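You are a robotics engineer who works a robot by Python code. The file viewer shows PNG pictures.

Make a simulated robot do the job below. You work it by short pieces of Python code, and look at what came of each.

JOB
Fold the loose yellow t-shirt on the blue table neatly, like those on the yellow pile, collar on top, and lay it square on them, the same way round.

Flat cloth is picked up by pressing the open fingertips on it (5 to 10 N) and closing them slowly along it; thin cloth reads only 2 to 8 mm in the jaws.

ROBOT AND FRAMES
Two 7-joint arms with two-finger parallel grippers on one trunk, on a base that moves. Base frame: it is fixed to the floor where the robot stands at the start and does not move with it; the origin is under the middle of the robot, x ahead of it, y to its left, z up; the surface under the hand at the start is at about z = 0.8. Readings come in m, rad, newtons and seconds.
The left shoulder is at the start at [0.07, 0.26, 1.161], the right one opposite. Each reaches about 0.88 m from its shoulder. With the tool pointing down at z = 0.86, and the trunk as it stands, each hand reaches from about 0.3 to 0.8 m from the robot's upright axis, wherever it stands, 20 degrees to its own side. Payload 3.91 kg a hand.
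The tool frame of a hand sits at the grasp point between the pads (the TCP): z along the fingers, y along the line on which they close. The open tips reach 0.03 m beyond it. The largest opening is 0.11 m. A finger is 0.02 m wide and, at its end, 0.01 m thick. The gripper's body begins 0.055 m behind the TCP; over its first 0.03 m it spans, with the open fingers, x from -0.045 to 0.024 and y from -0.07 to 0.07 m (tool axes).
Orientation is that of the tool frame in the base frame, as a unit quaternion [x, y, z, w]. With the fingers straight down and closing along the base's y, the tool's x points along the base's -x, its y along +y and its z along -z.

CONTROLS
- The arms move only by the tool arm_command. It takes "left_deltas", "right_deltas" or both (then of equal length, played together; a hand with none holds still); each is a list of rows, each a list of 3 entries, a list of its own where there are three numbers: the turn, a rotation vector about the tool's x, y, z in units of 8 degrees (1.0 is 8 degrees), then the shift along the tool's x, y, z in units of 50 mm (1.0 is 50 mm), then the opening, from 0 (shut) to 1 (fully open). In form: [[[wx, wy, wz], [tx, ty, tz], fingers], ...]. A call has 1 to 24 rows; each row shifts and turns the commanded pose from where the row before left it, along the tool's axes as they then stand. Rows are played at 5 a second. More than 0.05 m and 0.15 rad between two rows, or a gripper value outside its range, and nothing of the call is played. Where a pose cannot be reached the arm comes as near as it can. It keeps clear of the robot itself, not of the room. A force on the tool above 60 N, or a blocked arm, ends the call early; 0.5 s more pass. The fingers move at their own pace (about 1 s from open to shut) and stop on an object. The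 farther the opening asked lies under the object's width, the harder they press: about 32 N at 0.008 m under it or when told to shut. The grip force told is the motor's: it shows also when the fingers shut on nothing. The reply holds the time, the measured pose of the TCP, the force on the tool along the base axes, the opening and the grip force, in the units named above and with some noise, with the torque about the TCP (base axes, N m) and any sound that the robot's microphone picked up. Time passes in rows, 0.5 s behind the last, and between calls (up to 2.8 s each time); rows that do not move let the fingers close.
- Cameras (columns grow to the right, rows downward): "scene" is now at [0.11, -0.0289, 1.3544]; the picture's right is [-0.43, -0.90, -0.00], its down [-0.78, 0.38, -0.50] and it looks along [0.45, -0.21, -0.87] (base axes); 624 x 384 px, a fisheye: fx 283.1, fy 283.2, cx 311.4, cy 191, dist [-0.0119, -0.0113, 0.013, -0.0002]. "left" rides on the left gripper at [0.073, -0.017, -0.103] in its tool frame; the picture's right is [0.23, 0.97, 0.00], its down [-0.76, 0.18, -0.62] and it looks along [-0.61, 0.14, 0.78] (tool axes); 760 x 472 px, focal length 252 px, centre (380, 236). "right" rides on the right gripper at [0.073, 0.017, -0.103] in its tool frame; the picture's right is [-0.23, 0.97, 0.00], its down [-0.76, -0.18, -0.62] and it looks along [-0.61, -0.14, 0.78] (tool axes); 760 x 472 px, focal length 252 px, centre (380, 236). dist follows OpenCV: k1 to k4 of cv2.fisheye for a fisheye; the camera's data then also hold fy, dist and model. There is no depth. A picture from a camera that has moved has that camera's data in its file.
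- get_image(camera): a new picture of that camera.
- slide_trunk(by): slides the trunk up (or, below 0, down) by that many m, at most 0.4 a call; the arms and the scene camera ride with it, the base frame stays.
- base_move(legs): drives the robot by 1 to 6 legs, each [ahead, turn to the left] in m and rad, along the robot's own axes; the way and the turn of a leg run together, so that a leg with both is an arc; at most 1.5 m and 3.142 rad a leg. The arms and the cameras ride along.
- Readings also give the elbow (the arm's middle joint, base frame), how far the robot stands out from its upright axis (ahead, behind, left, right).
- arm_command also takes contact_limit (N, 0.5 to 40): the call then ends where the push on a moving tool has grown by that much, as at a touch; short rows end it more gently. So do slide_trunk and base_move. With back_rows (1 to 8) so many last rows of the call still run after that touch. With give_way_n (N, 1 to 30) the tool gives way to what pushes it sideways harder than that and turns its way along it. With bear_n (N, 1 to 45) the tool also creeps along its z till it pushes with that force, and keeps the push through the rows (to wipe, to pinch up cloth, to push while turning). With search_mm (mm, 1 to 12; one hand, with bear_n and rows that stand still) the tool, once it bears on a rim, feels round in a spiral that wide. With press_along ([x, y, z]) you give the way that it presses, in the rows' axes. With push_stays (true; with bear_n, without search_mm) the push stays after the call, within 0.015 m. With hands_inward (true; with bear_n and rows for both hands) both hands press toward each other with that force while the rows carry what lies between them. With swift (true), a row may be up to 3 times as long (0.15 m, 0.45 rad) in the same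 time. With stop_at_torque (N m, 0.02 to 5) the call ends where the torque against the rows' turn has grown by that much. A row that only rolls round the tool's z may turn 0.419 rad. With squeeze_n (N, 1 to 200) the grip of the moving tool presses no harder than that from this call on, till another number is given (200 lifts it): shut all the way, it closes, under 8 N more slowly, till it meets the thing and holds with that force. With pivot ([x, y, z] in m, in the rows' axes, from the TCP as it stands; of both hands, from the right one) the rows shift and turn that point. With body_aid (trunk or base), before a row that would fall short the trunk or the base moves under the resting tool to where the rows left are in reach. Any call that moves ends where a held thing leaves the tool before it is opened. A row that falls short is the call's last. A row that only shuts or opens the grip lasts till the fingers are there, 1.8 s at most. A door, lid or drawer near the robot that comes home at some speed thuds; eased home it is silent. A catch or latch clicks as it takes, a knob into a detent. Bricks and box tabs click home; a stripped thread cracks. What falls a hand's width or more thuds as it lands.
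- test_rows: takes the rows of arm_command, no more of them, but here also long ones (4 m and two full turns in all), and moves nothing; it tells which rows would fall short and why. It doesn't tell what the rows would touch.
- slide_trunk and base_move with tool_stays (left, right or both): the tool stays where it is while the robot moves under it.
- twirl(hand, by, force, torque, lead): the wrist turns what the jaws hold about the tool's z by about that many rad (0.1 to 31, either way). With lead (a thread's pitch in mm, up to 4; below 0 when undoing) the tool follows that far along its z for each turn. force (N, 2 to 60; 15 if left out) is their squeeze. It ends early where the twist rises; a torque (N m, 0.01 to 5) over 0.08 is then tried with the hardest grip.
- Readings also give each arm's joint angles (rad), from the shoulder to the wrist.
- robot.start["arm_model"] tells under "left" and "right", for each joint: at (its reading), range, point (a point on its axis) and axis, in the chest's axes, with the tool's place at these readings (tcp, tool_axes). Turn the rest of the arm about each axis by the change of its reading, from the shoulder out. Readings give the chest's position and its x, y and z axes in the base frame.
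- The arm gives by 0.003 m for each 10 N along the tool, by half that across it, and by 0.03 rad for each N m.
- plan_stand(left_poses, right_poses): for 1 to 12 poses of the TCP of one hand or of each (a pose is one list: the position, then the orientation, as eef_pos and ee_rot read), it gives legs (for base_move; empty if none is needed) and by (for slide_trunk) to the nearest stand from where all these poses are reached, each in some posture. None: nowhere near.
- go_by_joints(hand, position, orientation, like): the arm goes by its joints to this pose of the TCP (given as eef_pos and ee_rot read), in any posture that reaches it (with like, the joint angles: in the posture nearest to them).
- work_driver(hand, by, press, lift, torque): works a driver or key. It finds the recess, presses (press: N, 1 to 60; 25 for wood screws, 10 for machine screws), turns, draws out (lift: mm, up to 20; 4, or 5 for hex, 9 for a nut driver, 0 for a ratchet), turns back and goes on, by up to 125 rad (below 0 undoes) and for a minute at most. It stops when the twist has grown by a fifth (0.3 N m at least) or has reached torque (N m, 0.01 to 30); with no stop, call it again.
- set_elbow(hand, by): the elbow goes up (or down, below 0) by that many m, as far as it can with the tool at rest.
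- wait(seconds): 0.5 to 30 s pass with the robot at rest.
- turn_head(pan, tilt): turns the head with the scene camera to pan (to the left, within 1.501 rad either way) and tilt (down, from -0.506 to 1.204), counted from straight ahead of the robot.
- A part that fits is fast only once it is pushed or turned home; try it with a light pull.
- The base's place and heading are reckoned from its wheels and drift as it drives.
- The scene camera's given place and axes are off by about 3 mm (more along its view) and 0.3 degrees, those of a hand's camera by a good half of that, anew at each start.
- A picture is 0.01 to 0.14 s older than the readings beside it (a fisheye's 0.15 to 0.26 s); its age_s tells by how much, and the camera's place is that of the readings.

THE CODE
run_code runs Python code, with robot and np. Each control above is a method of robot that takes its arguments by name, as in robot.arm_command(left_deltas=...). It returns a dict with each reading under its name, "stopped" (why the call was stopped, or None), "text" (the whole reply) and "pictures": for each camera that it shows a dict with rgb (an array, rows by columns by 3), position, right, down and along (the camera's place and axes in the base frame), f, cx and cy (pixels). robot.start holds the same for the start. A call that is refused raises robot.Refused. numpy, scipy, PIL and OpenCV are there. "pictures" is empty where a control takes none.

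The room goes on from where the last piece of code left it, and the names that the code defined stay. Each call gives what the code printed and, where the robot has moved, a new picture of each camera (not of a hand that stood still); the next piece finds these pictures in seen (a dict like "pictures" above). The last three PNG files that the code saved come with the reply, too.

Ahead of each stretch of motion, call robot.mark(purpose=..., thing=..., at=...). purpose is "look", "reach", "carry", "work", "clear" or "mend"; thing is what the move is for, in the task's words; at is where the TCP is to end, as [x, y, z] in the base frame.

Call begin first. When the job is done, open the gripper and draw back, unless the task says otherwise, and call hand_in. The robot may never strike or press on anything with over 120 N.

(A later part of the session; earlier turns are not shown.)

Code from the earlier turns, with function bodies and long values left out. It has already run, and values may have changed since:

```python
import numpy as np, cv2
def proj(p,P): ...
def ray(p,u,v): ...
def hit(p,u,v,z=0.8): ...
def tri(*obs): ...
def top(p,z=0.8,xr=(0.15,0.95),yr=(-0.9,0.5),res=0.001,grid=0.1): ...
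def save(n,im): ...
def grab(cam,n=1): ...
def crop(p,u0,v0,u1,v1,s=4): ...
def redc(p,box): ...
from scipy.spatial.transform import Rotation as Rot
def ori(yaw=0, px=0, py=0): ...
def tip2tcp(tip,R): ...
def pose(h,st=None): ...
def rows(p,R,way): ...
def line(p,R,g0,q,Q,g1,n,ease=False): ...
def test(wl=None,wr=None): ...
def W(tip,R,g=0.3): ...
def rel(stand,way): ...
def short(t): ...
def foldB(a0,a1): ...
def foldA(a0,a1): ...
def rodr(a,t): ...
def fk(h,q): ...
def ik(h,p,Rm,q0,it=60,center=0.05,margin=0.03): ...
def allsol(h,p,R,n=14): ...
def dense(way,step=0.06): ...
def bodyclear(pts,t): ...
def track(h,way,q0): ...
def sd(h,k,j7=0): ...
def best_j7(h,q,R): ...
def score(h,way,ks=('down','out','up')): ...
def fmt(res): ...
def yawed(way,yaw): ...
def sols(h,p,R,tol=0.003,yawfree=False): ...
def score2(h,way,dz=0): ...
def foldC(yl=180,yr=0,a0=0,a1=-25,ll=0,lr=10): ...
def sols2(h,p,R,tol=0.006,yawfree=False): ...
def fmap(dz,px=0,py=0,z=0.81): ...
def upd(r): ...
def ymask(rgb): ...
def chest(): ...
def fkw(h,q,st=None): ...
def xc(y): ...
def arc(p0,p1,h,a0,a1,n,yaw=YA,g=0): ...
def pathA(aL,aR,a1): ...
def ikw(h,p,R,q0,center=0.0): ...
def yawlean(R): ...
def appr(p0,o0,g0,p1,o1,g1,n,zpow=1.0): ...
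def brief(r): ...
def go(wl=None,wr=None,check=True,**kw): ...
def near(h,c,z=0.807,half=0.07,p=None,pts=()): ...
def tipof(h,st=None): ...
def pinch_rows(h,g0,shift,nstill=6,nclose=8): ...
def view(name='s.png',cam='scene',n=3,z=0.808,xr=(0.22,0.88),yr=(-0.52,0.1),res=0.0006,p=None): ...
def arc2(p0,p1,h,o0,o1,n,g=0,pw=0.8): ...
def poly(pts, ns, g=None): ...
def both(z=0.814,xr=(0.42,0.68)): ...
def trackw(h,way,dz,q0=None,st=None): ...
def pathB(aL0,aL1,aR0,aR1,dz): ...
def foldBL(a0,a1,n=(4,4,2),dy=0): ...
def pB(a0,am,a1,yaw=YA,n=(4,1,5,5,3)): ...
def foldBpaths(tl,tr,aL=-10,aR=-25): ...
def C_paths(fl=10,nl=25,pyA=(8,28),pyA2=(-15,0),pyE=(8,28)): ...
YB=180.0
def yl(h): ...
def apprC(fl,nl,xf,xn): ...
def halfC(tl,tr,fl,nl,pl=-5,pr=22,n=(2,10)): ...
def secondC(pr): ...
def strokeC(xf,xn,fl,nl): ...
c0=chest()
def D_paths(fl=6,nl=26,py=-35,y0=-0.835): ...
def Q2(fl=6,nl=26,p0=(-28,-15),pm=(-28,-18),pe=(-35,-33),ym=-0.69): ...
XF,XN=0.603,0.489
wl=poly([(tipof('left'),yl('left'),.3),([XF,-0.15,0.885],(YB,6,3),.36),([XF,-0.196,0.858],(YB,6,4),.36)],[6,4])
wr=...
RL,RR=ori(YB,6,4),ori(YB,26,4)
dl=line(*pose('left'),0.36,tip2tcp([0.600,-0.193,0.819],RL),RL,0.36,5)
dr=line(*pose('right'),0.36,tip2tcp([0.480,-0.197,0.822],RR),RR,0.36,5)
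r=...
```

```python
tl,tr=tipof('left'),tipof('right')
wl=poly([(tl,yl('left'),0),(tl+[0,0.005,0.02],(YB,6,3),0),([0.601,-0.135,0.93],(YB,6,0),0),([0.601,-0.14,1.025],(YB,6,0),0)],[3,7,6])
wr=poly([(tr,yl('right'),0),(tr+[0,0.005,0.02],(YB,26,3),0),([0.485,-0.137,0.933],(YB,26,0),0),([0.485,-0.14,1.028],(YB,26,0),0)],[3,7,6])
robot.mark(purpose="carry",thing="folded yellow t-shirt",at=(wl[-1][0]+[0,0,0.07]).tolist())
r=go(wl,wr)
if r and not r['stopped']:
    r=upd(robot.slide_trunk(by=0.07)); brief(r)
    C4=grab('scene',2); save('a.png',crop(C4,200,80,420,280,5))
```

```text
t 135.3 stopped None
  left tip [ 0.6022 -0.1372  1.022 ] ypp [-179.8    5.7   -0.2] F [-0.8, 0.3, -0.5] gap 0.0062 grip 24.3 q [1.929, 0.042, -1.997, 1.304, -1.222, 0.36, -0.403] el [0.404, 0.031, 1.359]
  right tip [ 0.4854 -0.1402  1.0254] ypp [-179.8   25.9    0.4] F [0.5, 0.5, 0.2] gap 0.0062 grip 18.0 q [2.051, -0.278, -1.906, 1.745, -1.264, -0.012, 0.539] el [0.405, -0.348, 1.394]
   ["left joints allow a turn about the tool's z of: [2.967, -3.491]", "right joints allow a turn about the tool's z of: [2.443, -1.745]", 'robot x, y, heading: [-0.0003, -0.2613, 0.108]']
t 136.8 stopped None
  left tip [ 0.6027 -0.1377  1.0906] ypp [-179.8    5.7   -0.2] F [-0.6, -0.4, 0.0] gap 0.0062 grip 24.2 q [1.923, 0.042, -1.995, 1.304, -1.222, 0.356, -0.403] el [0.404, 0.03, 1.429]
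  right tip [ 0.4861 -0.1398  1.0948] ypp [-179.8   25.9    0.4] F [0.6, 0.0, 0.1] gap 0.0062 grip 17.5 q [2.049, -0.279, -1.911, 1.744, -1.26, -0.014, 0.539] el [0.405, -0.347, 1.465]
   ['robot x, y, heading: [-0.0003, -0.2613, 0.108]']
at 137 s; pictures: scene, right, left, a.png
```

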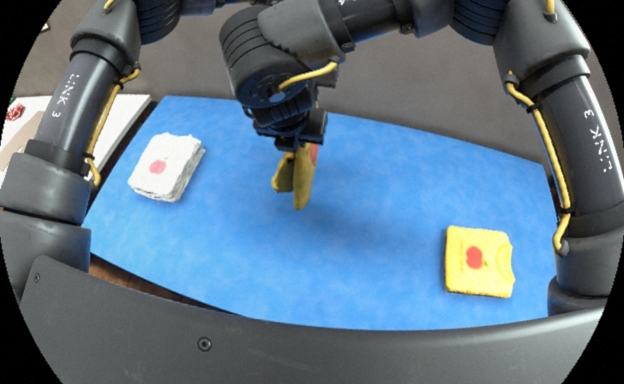

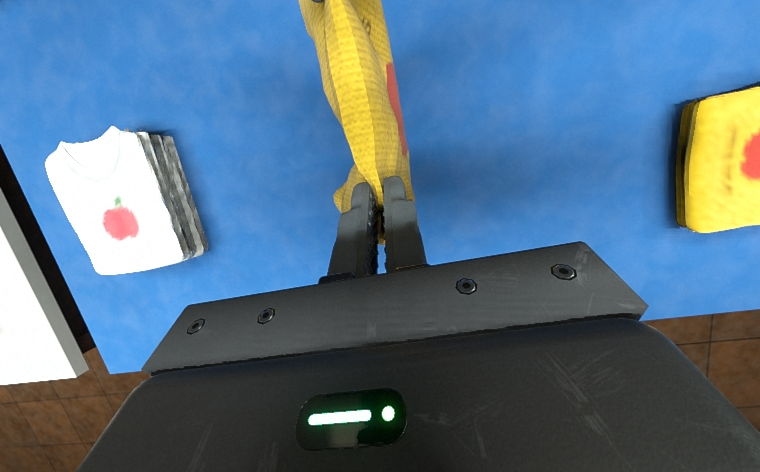

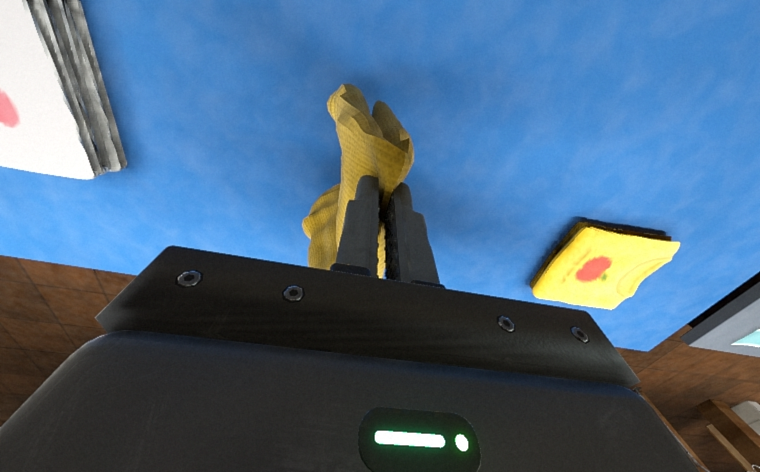

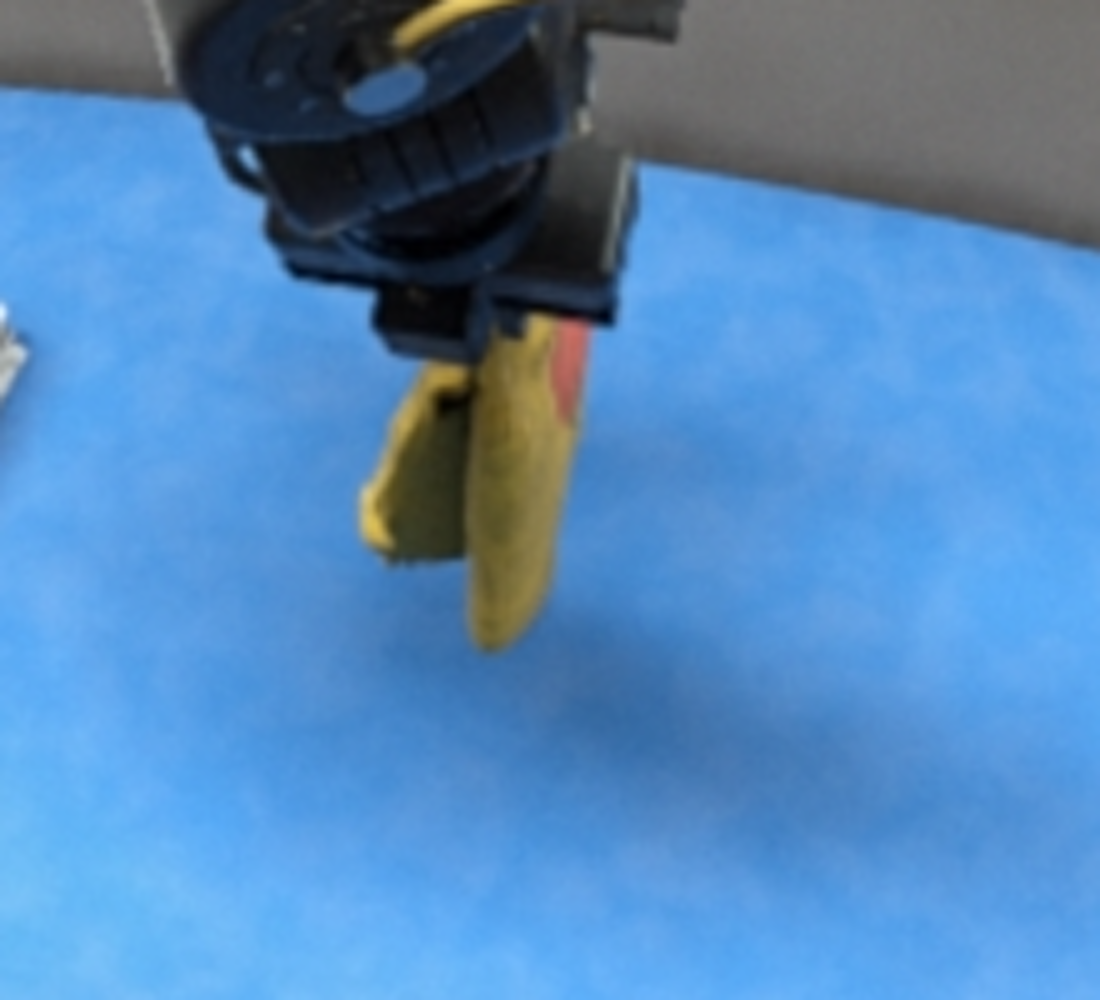

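```python
def hitx(p,u,v,x):
    o,D=ray(p,u,v); return o+D*(x-o[0])/D[0]
for x in [0.44,0.45,0.46]: print(x,hitx(C4,297.5,209.5,x).round(3),hitx(C4,277,191.5,x+0.01).round(3))
Lp=grab('left',2); Rp=grab('right',2)
for x in [0.625,0.635]: print(x,hitx(Lp,378,102,x).round(3),hitx(Lp,345,85,x).round(3))
def pileview(name,p,z=0.835): save(name,top(p,z=z,xr=(0.27,0.57),yr=(-0.87,-0.49),res=0.0004,grid=0.05))
pileview('a.png',C4); pileview('b.png',Lp)
a=redc(C4,(460,240,490,275)); b=redc(Lp,(570,250,620,290)); print(tri((C4,*a),(Lp,*b)))
```

```text
0.44 [ 0.44  -0.141  0.903] [ 0.45  -0.092  0.954]
0.45 [ 0.45  -0.138  0.884] [ 0.46  -0.087  0.937]
0.46 [ 0.46  -0.135  0.865] [ 0.47  -0.082  0.92 ]
0.625 [ 0.625 -0.138  0.781] [ 0.625 -0.068  0.584]
0.635 [ 0.635 -0.133  0.905] [ 0.635 -0.082  0.762]
(array([ 0.42541577, -0.64736912,  0.83207317]), [np.float64(0.0044933535569043875), np.float64(0.004493353556904067)])
at 138 s; pictures: a.png, b.png
```

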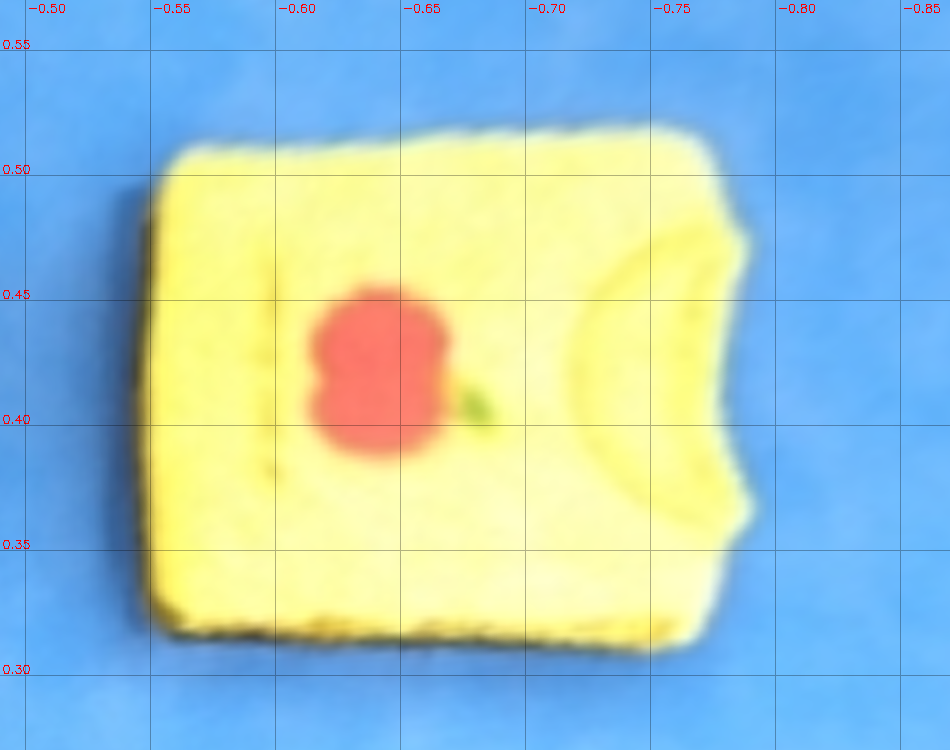

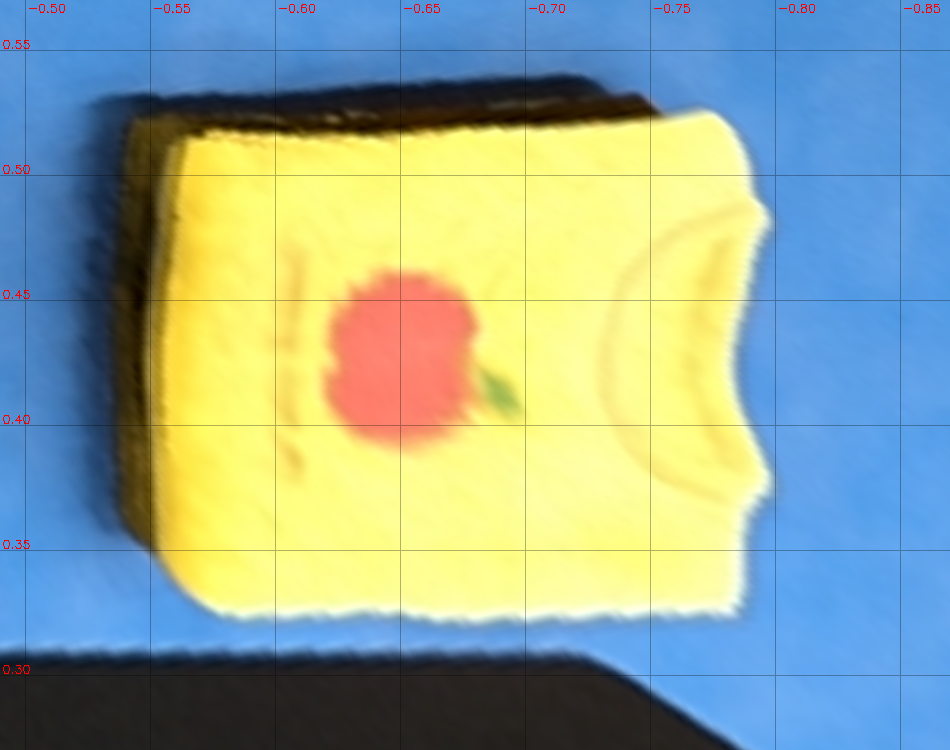

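```python
robot.mark(purpose="carry",thing="folded yellow t-shirt",at=[0.463,-0.666,1.12])
r=upd(robot.base_move(legs=[[0,-0.95]])); brief(r); print(chest())
C4=grab('scene',3); Lp=grab('left',2); Rp=grab('right',2)
pileview('a.png',C4); pileview('b.png',Lp); pileview('c.png',Rp)
```

```text
t 140.9 stopped None
  left tip [ 0.4485 -0.6825  1.0911] ypp [124.6   3.1  -4.7] F [-0.9, 0.4, -0.3] gap 0.006 grip 24.3 q [1.923, 0.042, -1.995, 1.3, -1.222, 0.36, -0.412] el [0.473, -0.423, 1.429]
  right tip [ 0.3798 -0.5882  1.0951] ypp [121.9  14.7 -21.6] F [0.2, 0.0, -0.4] gap 0.006 grip 16.5 q [2.049, -0.283, -1.909, 1.74, -1.264, -0.01, 0.545] el [0.164, -0.639, 1.464]
   ['robot x, y, heading: [0.0056, -0.2586, -0.852]']
(np.float64(0.0033), np.float64(-0.2627), np.float64(-48.81600414514614), np.float64(0.14880000000000004))
at 142 s; pictures: scene, right, left, a.png, b.png, c.png
```

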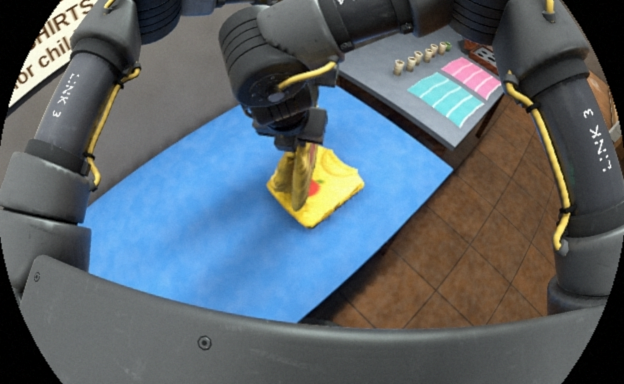

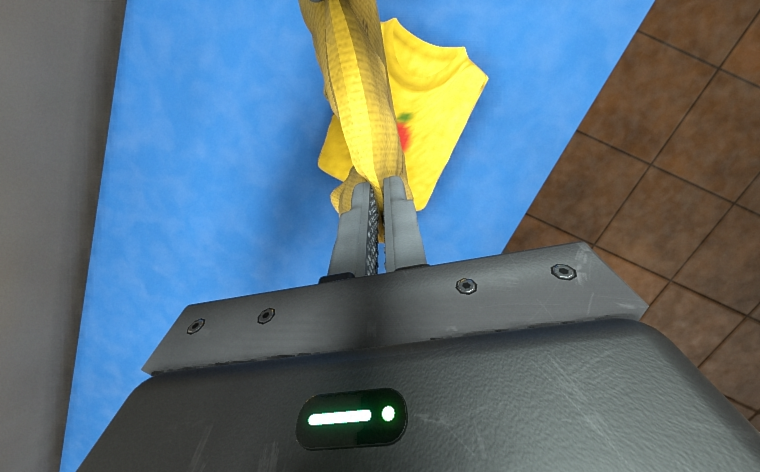

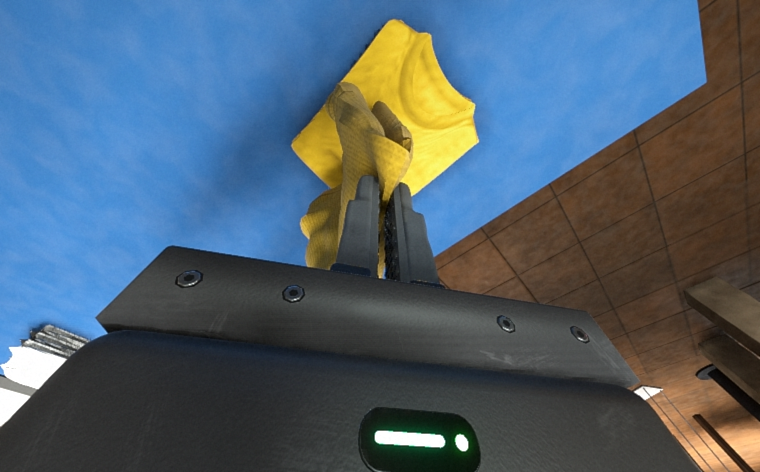

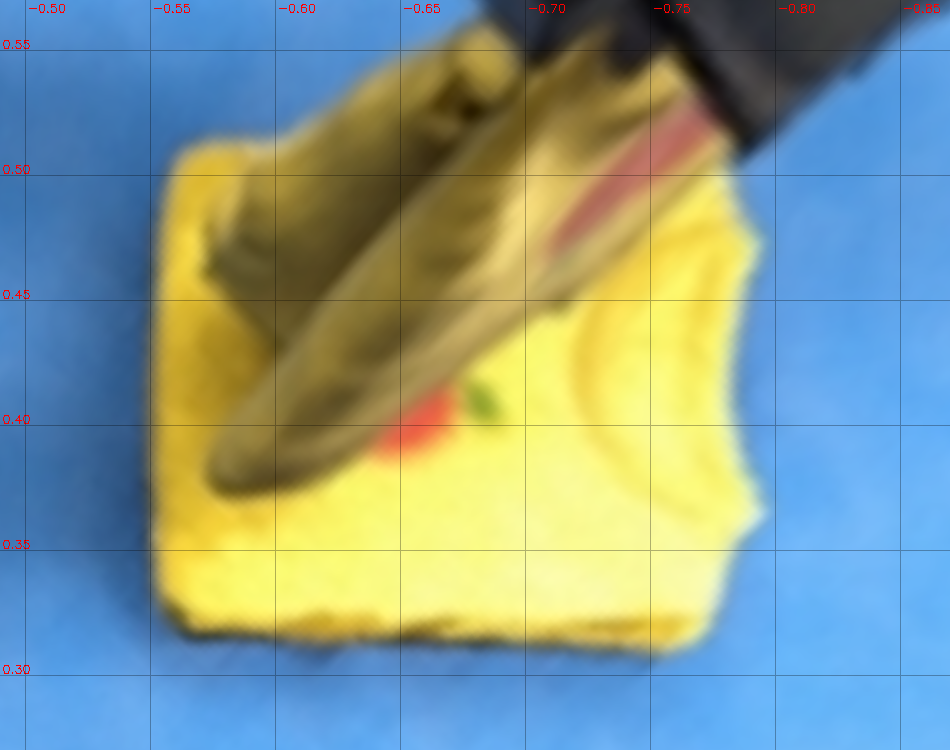

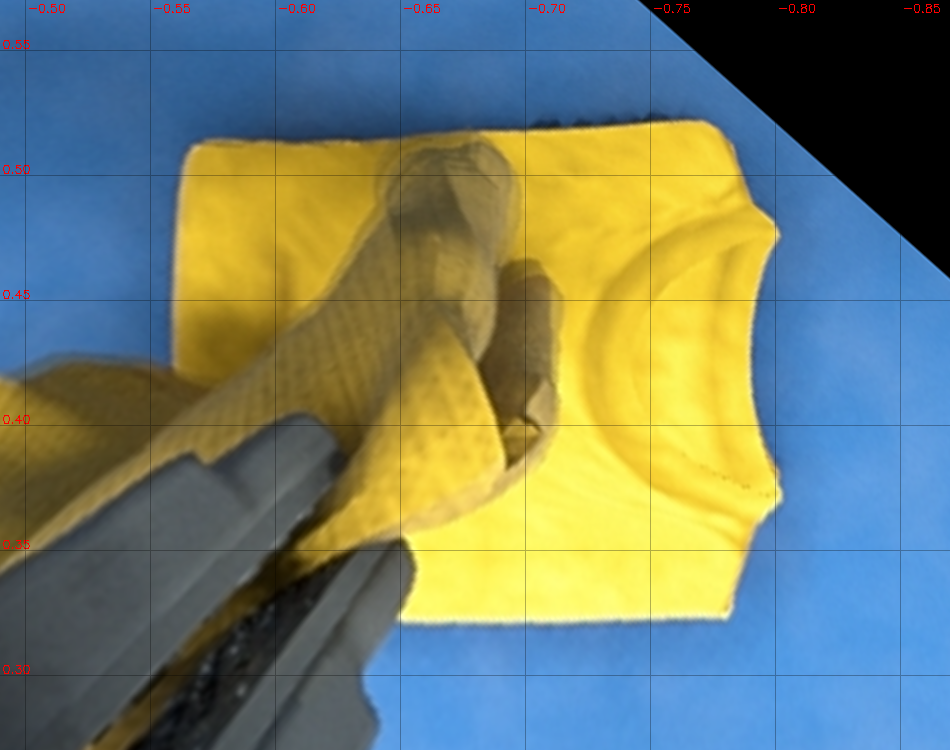

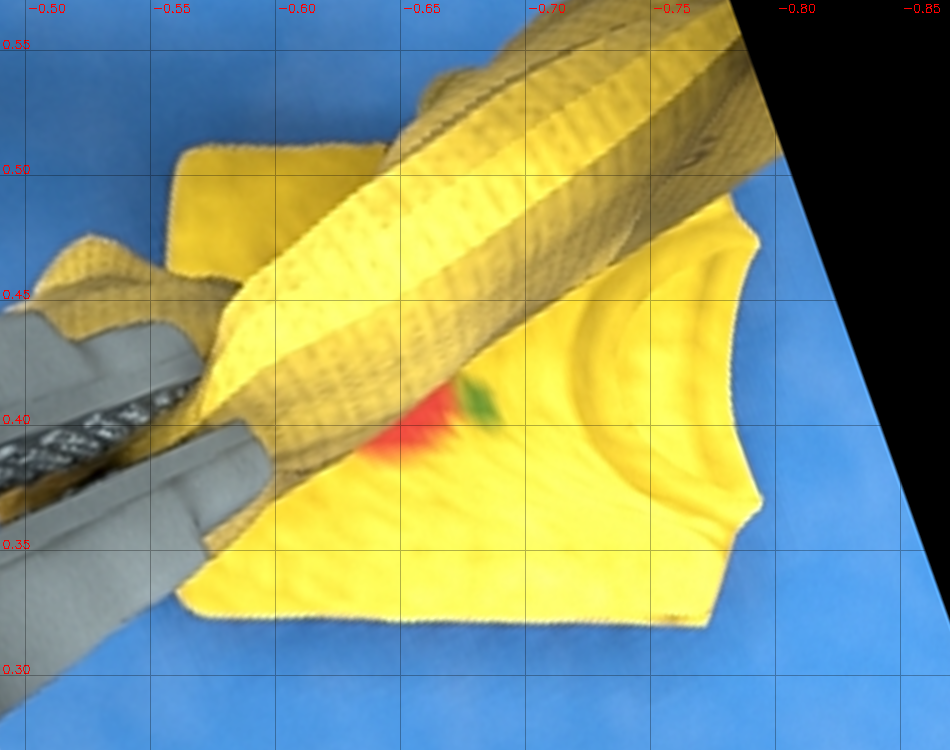

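```python
tl,tr=tipof('left'),tipof('right'); d=tl-tr; sp=np.hypot(d[0],d[1]); th0=np.degrees(np.arctan2(d[1],d[0])); m0=(tl+tr)/2
print(sp,th0)
XM=0.4235; XF=XM+0.058; XN=XM-0.058
def swing(y0,z0,pl,pr,n=20):
    wl=[];wr=[]; m1=np.array([XM,y0,z0])
    for i in range(1,n+1):
        t=i/n; s=0.4*t+0.6*(1-np.cos(np.pi*t))/2; th=th0*(1-s); m=m0+(m1-m0)*s; m[2]=m0[2]+(z0-m0[2])*s**4
        Z=Rot.from_euler('z',th,degrees=True); u=Z.apply([0.058,0,0])
        wl.append(W(m+u-[0,0,0.0015],Z*ori(YB,6,pl*s),0)); wr.append(W(m-u+[0,0,0.0015],Z*ori(YB,26,pr*s),0))
    return wl,wr
def lay(pl,pr,y0=-0.868,z0=1.075,n=(3,3,5,12)):
    P=[(y0,z0),(y0+0.004,1.036),(-0.83,1.012),(-0.752,0.99),(-0.595,0.87)]
    pls=[pl,pl,pl,pl+4,-30]; prs=[pr,pr,pr,pr,-17]
    wl=poly([([XF,y,z-0.0015],(YB,6,a),0) for (y,z),a in zip(P,pls)],n); wr=poly([([XN,y,z+0.0015],(YB,26,a),0) for (y,z),a in zip(P,prs)],n)
    return wl,wr
for pl,pr in [(-36,-22),(-42,-26),(-30,-18)]:
    sl_,sr_=swing(-0.868,1.075,pl,pr,10); ll,lr=lay(pl,pr,n=(1,1,2,6))
    el=[W([XF,-0.52,0.86],ori(YB,6,-30))]; er=[W([XN,-0.52,0.863],ori(YB,26,-12))]
    t=test(sl_+ll+el,sr_+lr+er); print(pl,pr,short(t))
    for h,w in [('left',sl_+ll+el),('right',sr_+lr+er)]:
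        qs,E,M,C,Z=trackw(h,w,chest()[3]); print('   ',h,'e%.3f m%.2f c%.2f'%(E,M,C))
    if 'every row' in t: break
if 'every row' in t:
    wl,wr=swing(-0.868,1.075,pl,pr,20)
    robot.mark(purpose="carry",thing="folded yellow t-shirt",at=wl[-1][0].tolist())
    r=go(wl,wr)
    C4=grab('scene',2); save('a.png',crop(C4,240,70,460,250,5))
```

```text
0.11667375373126276 -53.930149195411104
-36 -22 every row is in reach
    left e0.000 m0.34 c0.14
    right e0.000 m0.13 c0.10
t 146.8 stopped None
  left tip [ 0.4815 -0.868   1.0733] ypp [-179.7    6.1  -35.9] F [-1.9, 0.0, 0.6] gap 0.006 grip 24.0 q [1.641, -0.056, -1.763, 0.81, -0.878, -0.04, 0.234] el [0.453, -0.461, 1.33]
  right tip [ 0.3653 -0.8679  1.0767] ypp [179.8  25.7 -22.2] F [0.0, 1.0, -0.1] gap 0.0058 grip 18.1 q [1.929, 0.276, -2.159, 1.576, -0.82, -0.183, -1.206] el [0.027, -0.804, 1.423]
   ["left joints allow a turn about the tool's z of: [3.84, -4.712]", "right joints allow a turn about the tool's z of: [4.538, -1.92]", 'robot x, y, heading: [0.0056, -0.2586, -0.852]']
at 147 s; pictures: scene, right, left, a.png
```

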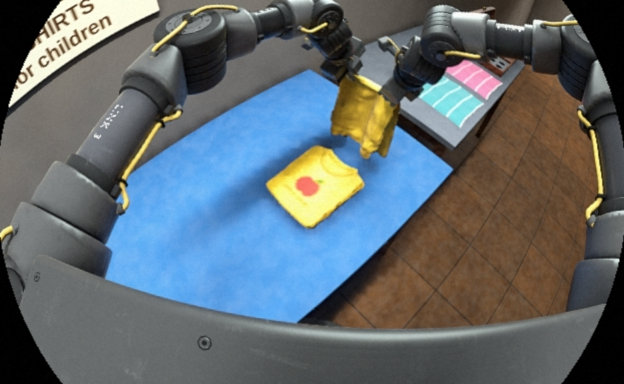

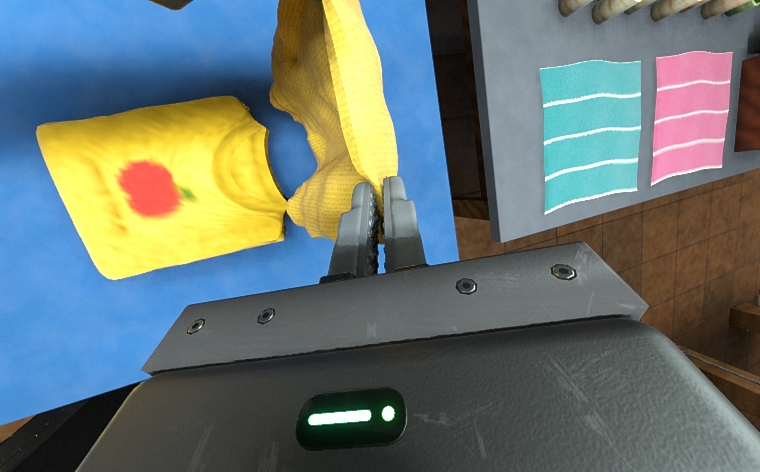

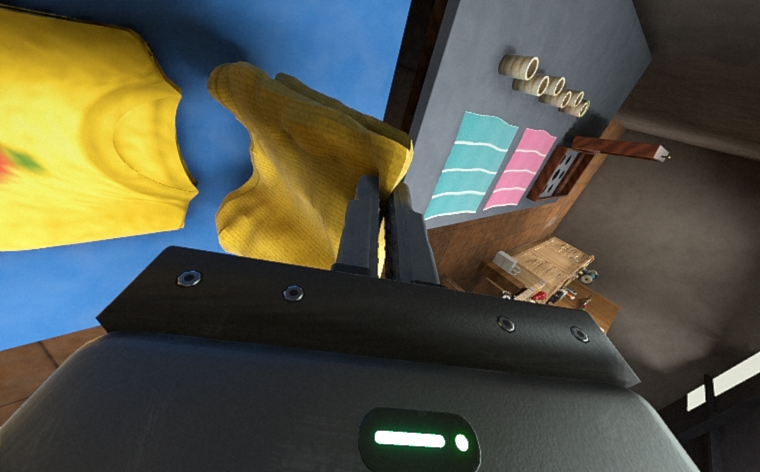

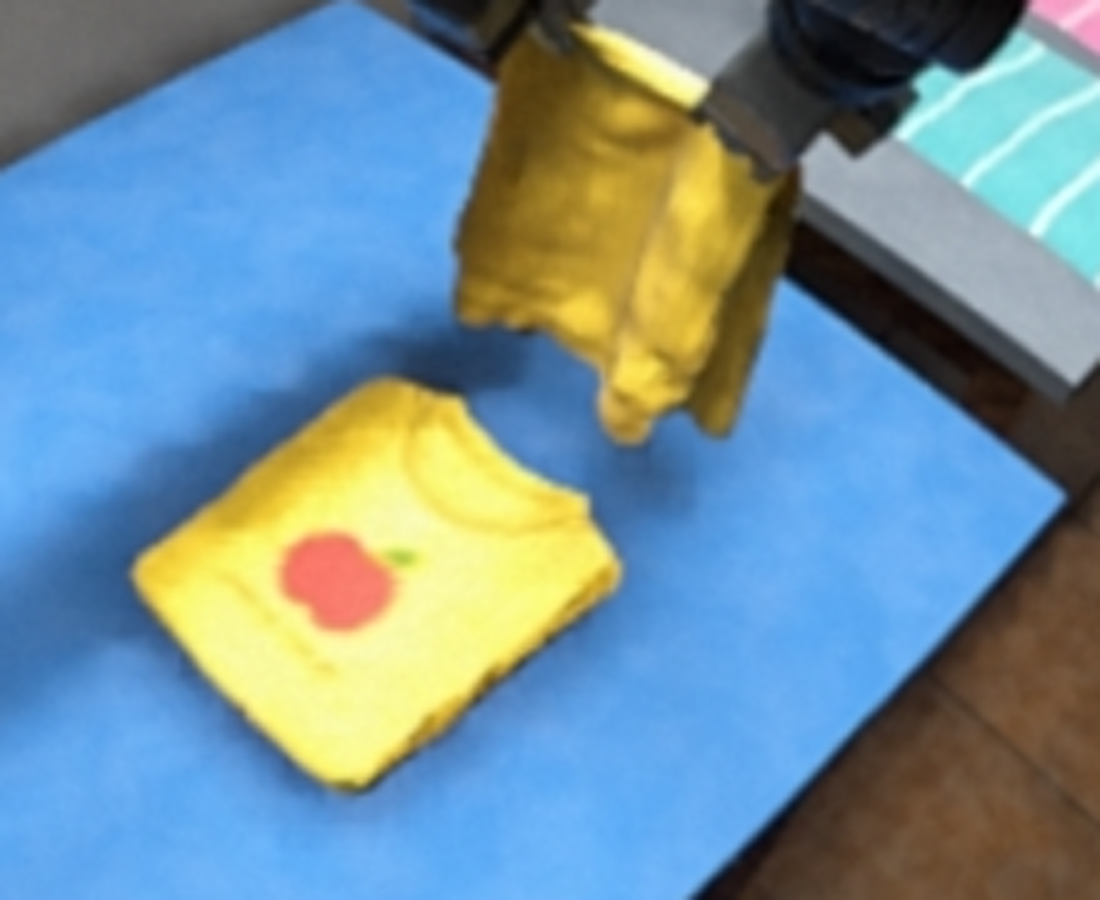

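```python
ll,lr=lay(-36,-22,n=(3,3,6,12))
robot.mark(purpose="carry",thing="folded yellow t-shirt onto the yellow pile",at=ll[-1][0].tolist())
r=go(ll[:15],lr[:15])
C4=grab('scene',2); save('a.png',crop(C4,240,70,460,250,5))
```

```text
t 150.7 stopped None
  left tip [ 0.4819 -0.7126  0.9585] ypp [179.9   5.8 -31.4] F [-1.7, 0.2, 0.7] gap 0.006 grip 24.2 q [1.499, 0.33, -1.805, 1.525, -0.848, -0.384, 0.401] el [0.557, -0.358, 1.276]
  right tip [ 0.365  -0.7132  0.9616] ypp [-180.    26.2  -20.7] F [0.2, 0.4, 0.4] gap 0.0058 grip 18.8 q [1.728, 0.049, -2.152, 1.78, -0.915, -0.531, -0.827] el [0.107, -0.765, 1.352]
   ["left joints allow a turn about the tool's z of: [3.84, -3.142]", "right joints allow a turn about the tool's z of: [4.014, -2.269]", 'robot x, y, heading: [0.0056, -0.2586, -0.852]']
at 151 s; pictures: scene, right, left, a.png
```

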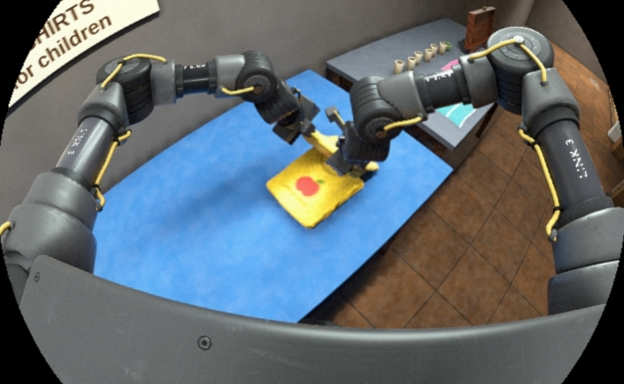

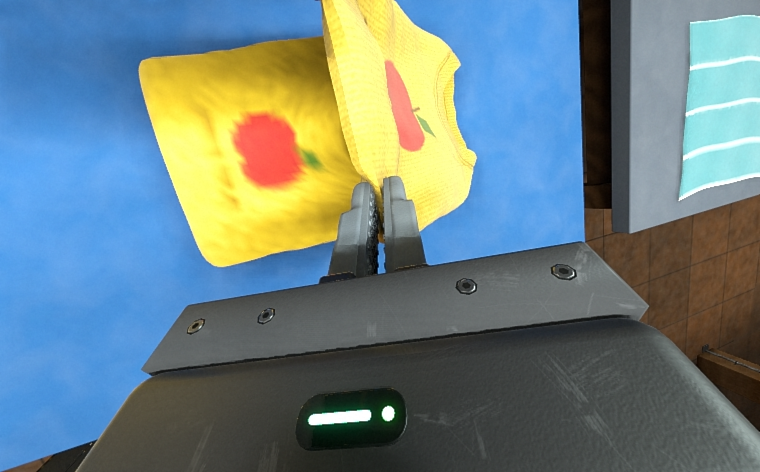

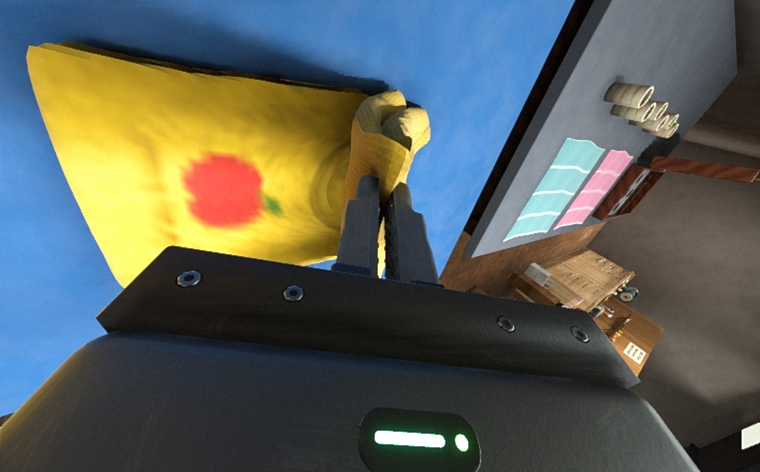

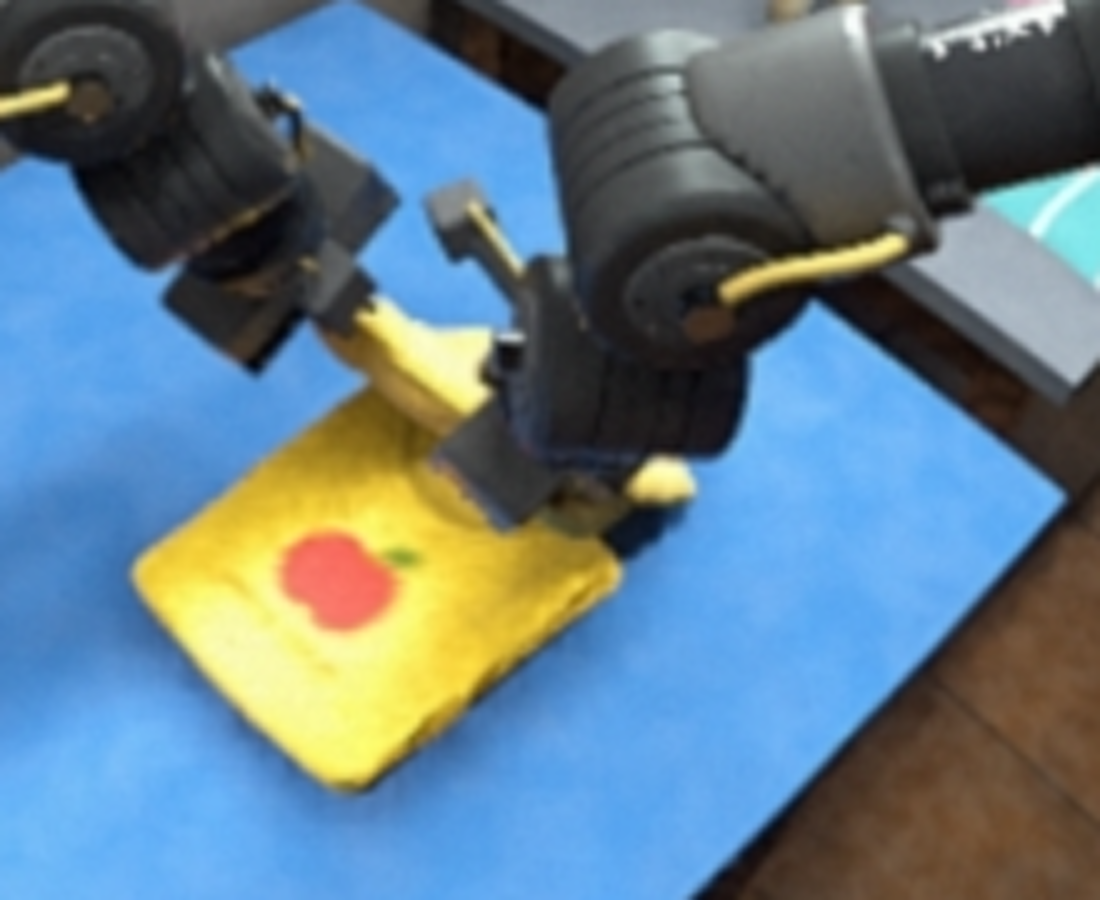

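```python
r=go(ll[15:],lr[15:])
C4=grab('scene',3); Lp=grab('left',2); Rp=grab('right',2)
pileview('a.png',C4,0.85); pileview('b.png',Lp,0.85); pileview('c.png',Rp,0.85)
```

```text
t 153.2 stopped None
  left tip [ 0.4821 -0.5948  0.8675] ypp [179.9   6.3 -30.3] F [-1.3, -0.4, 0.8] gap 0.006 grip 24.1 q [1.337, 0.555, -1.918, 1.794, -0.654, -0.606, 0.3] el [0.591, -0.274, 1.222]
  right tip [ 0.3653 -0.5949  0.8711] ypp [-179.9   25.7  -17.2] F [0.4, -0.4, 0.3] gap 0.006 grip 19.0 q [1.475, -0.161, -2.131, 1.698, -1.019, -0.695, -0.66] el [0.159, -0.705, 1.258]
   ["left joints allow a turn about the tool's z of: [3.491, -2.967]", "right joints allow a turn about the tool's z of: [4.014, -2.618]", 'robot x, y, heading: [0.0056, -0.2586, -0.852]']
at 153 s; pictures: scene, right, left, a.png, b.png, c.png
```

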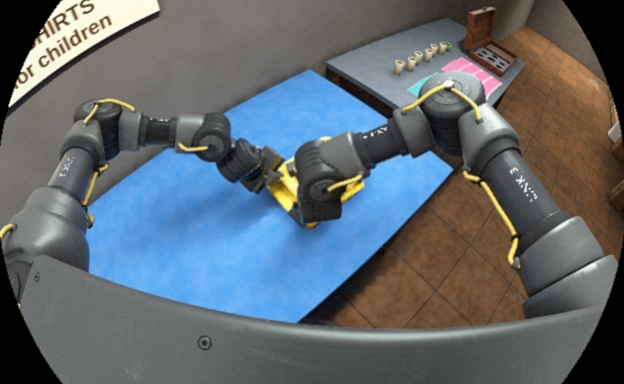

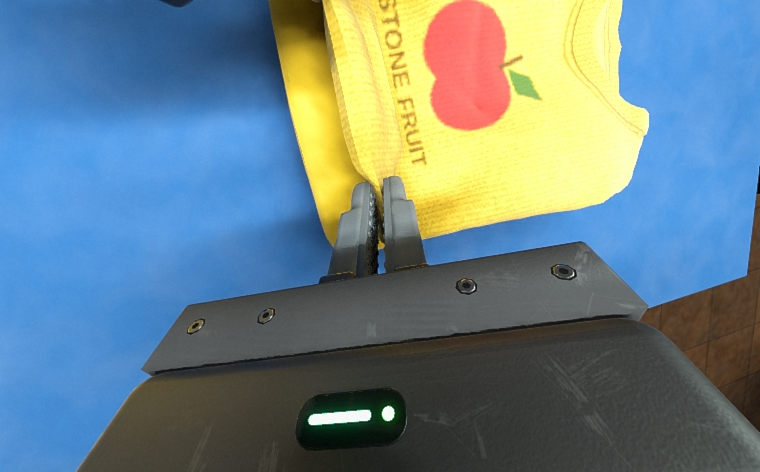

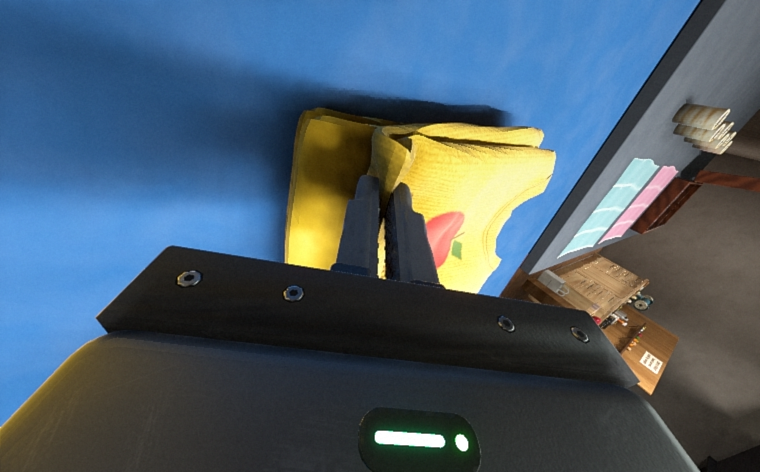

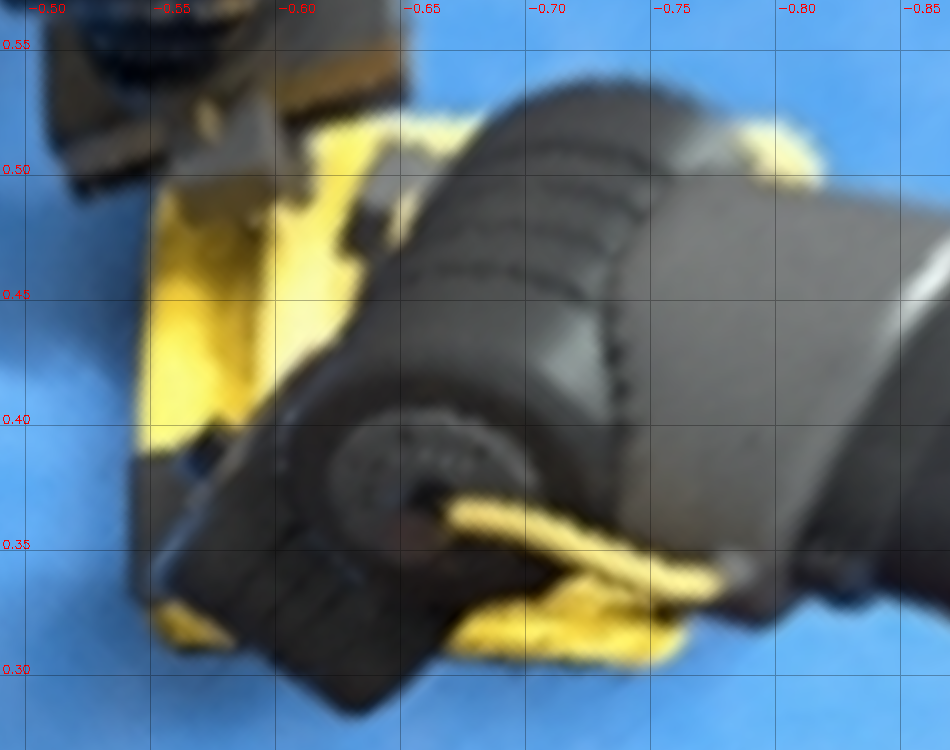

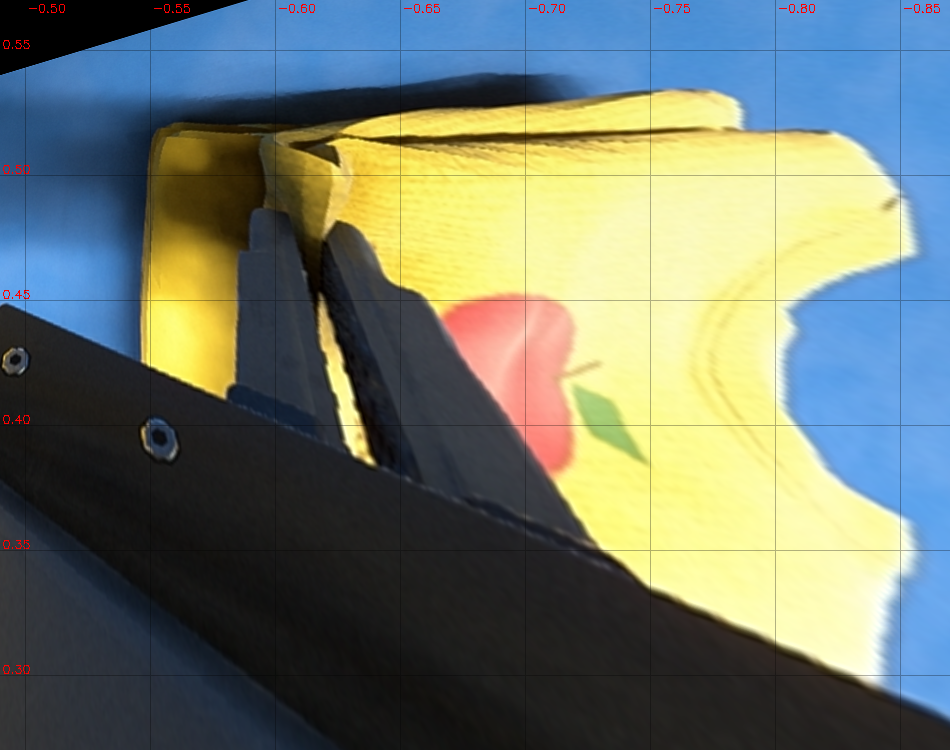

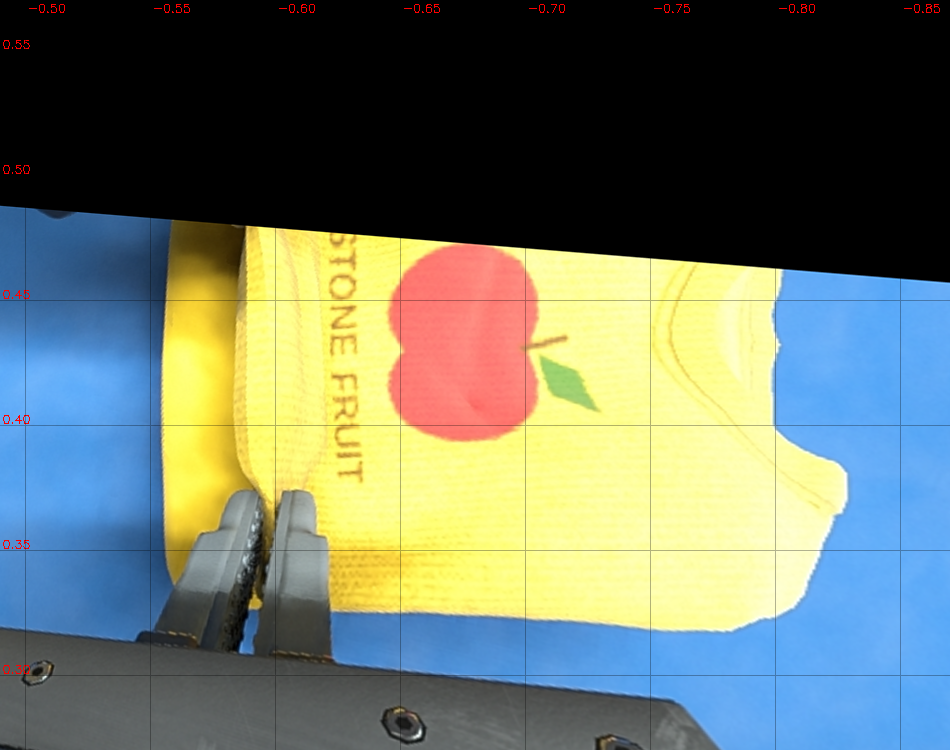

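```python
def topx(p,px,py,z=0.85,xr=(0.27,0.57),yr=(-0.87,-0.49),res=0.0004):
    return proj(p,[xr[1]-py*res,yr[1]-px*res,z])
for nm,l,r_ in [('leaf tip',(650,466),(601,412)),('stem end',(601,364),(567,339)),('neck low',(693,360),(652,335)),('near collar tip',(914,540),(847,490))]:
    print(nm,tri((Lp,*topx(Lp,*l)),(Rp,*topx(Rp,*r_))))
save('a.png',crop(Lp,270,90,580,300,4)); save('b.png',crop(Rp,270,0,680,270,3))
```

```text
leaf tip (array([ 0.40312009, -0.71755838,  0.86583851]), [np.float64(0.0018996312906315736), np.float64(0.0018996312906316227)])
stem end (array([ 0.43258759, -0.71164999,  0.85886763]), [np.float64(0.002206943017880353), np.float64(0.0022069430178804483)])
neck low (array([ 0.43434974, -0.74454206,  0.85896955]), [np.float64(0.002560101184499009), np.float64(0.0025601011844990024)])
near collar tip (array([ 0.37497332, -0.81294745,  0.86345514]), [np.float64(0.002867462189013781), np.float64(0.0028674621890136883)])
at 153 s; pictures: a.png, b.png
```

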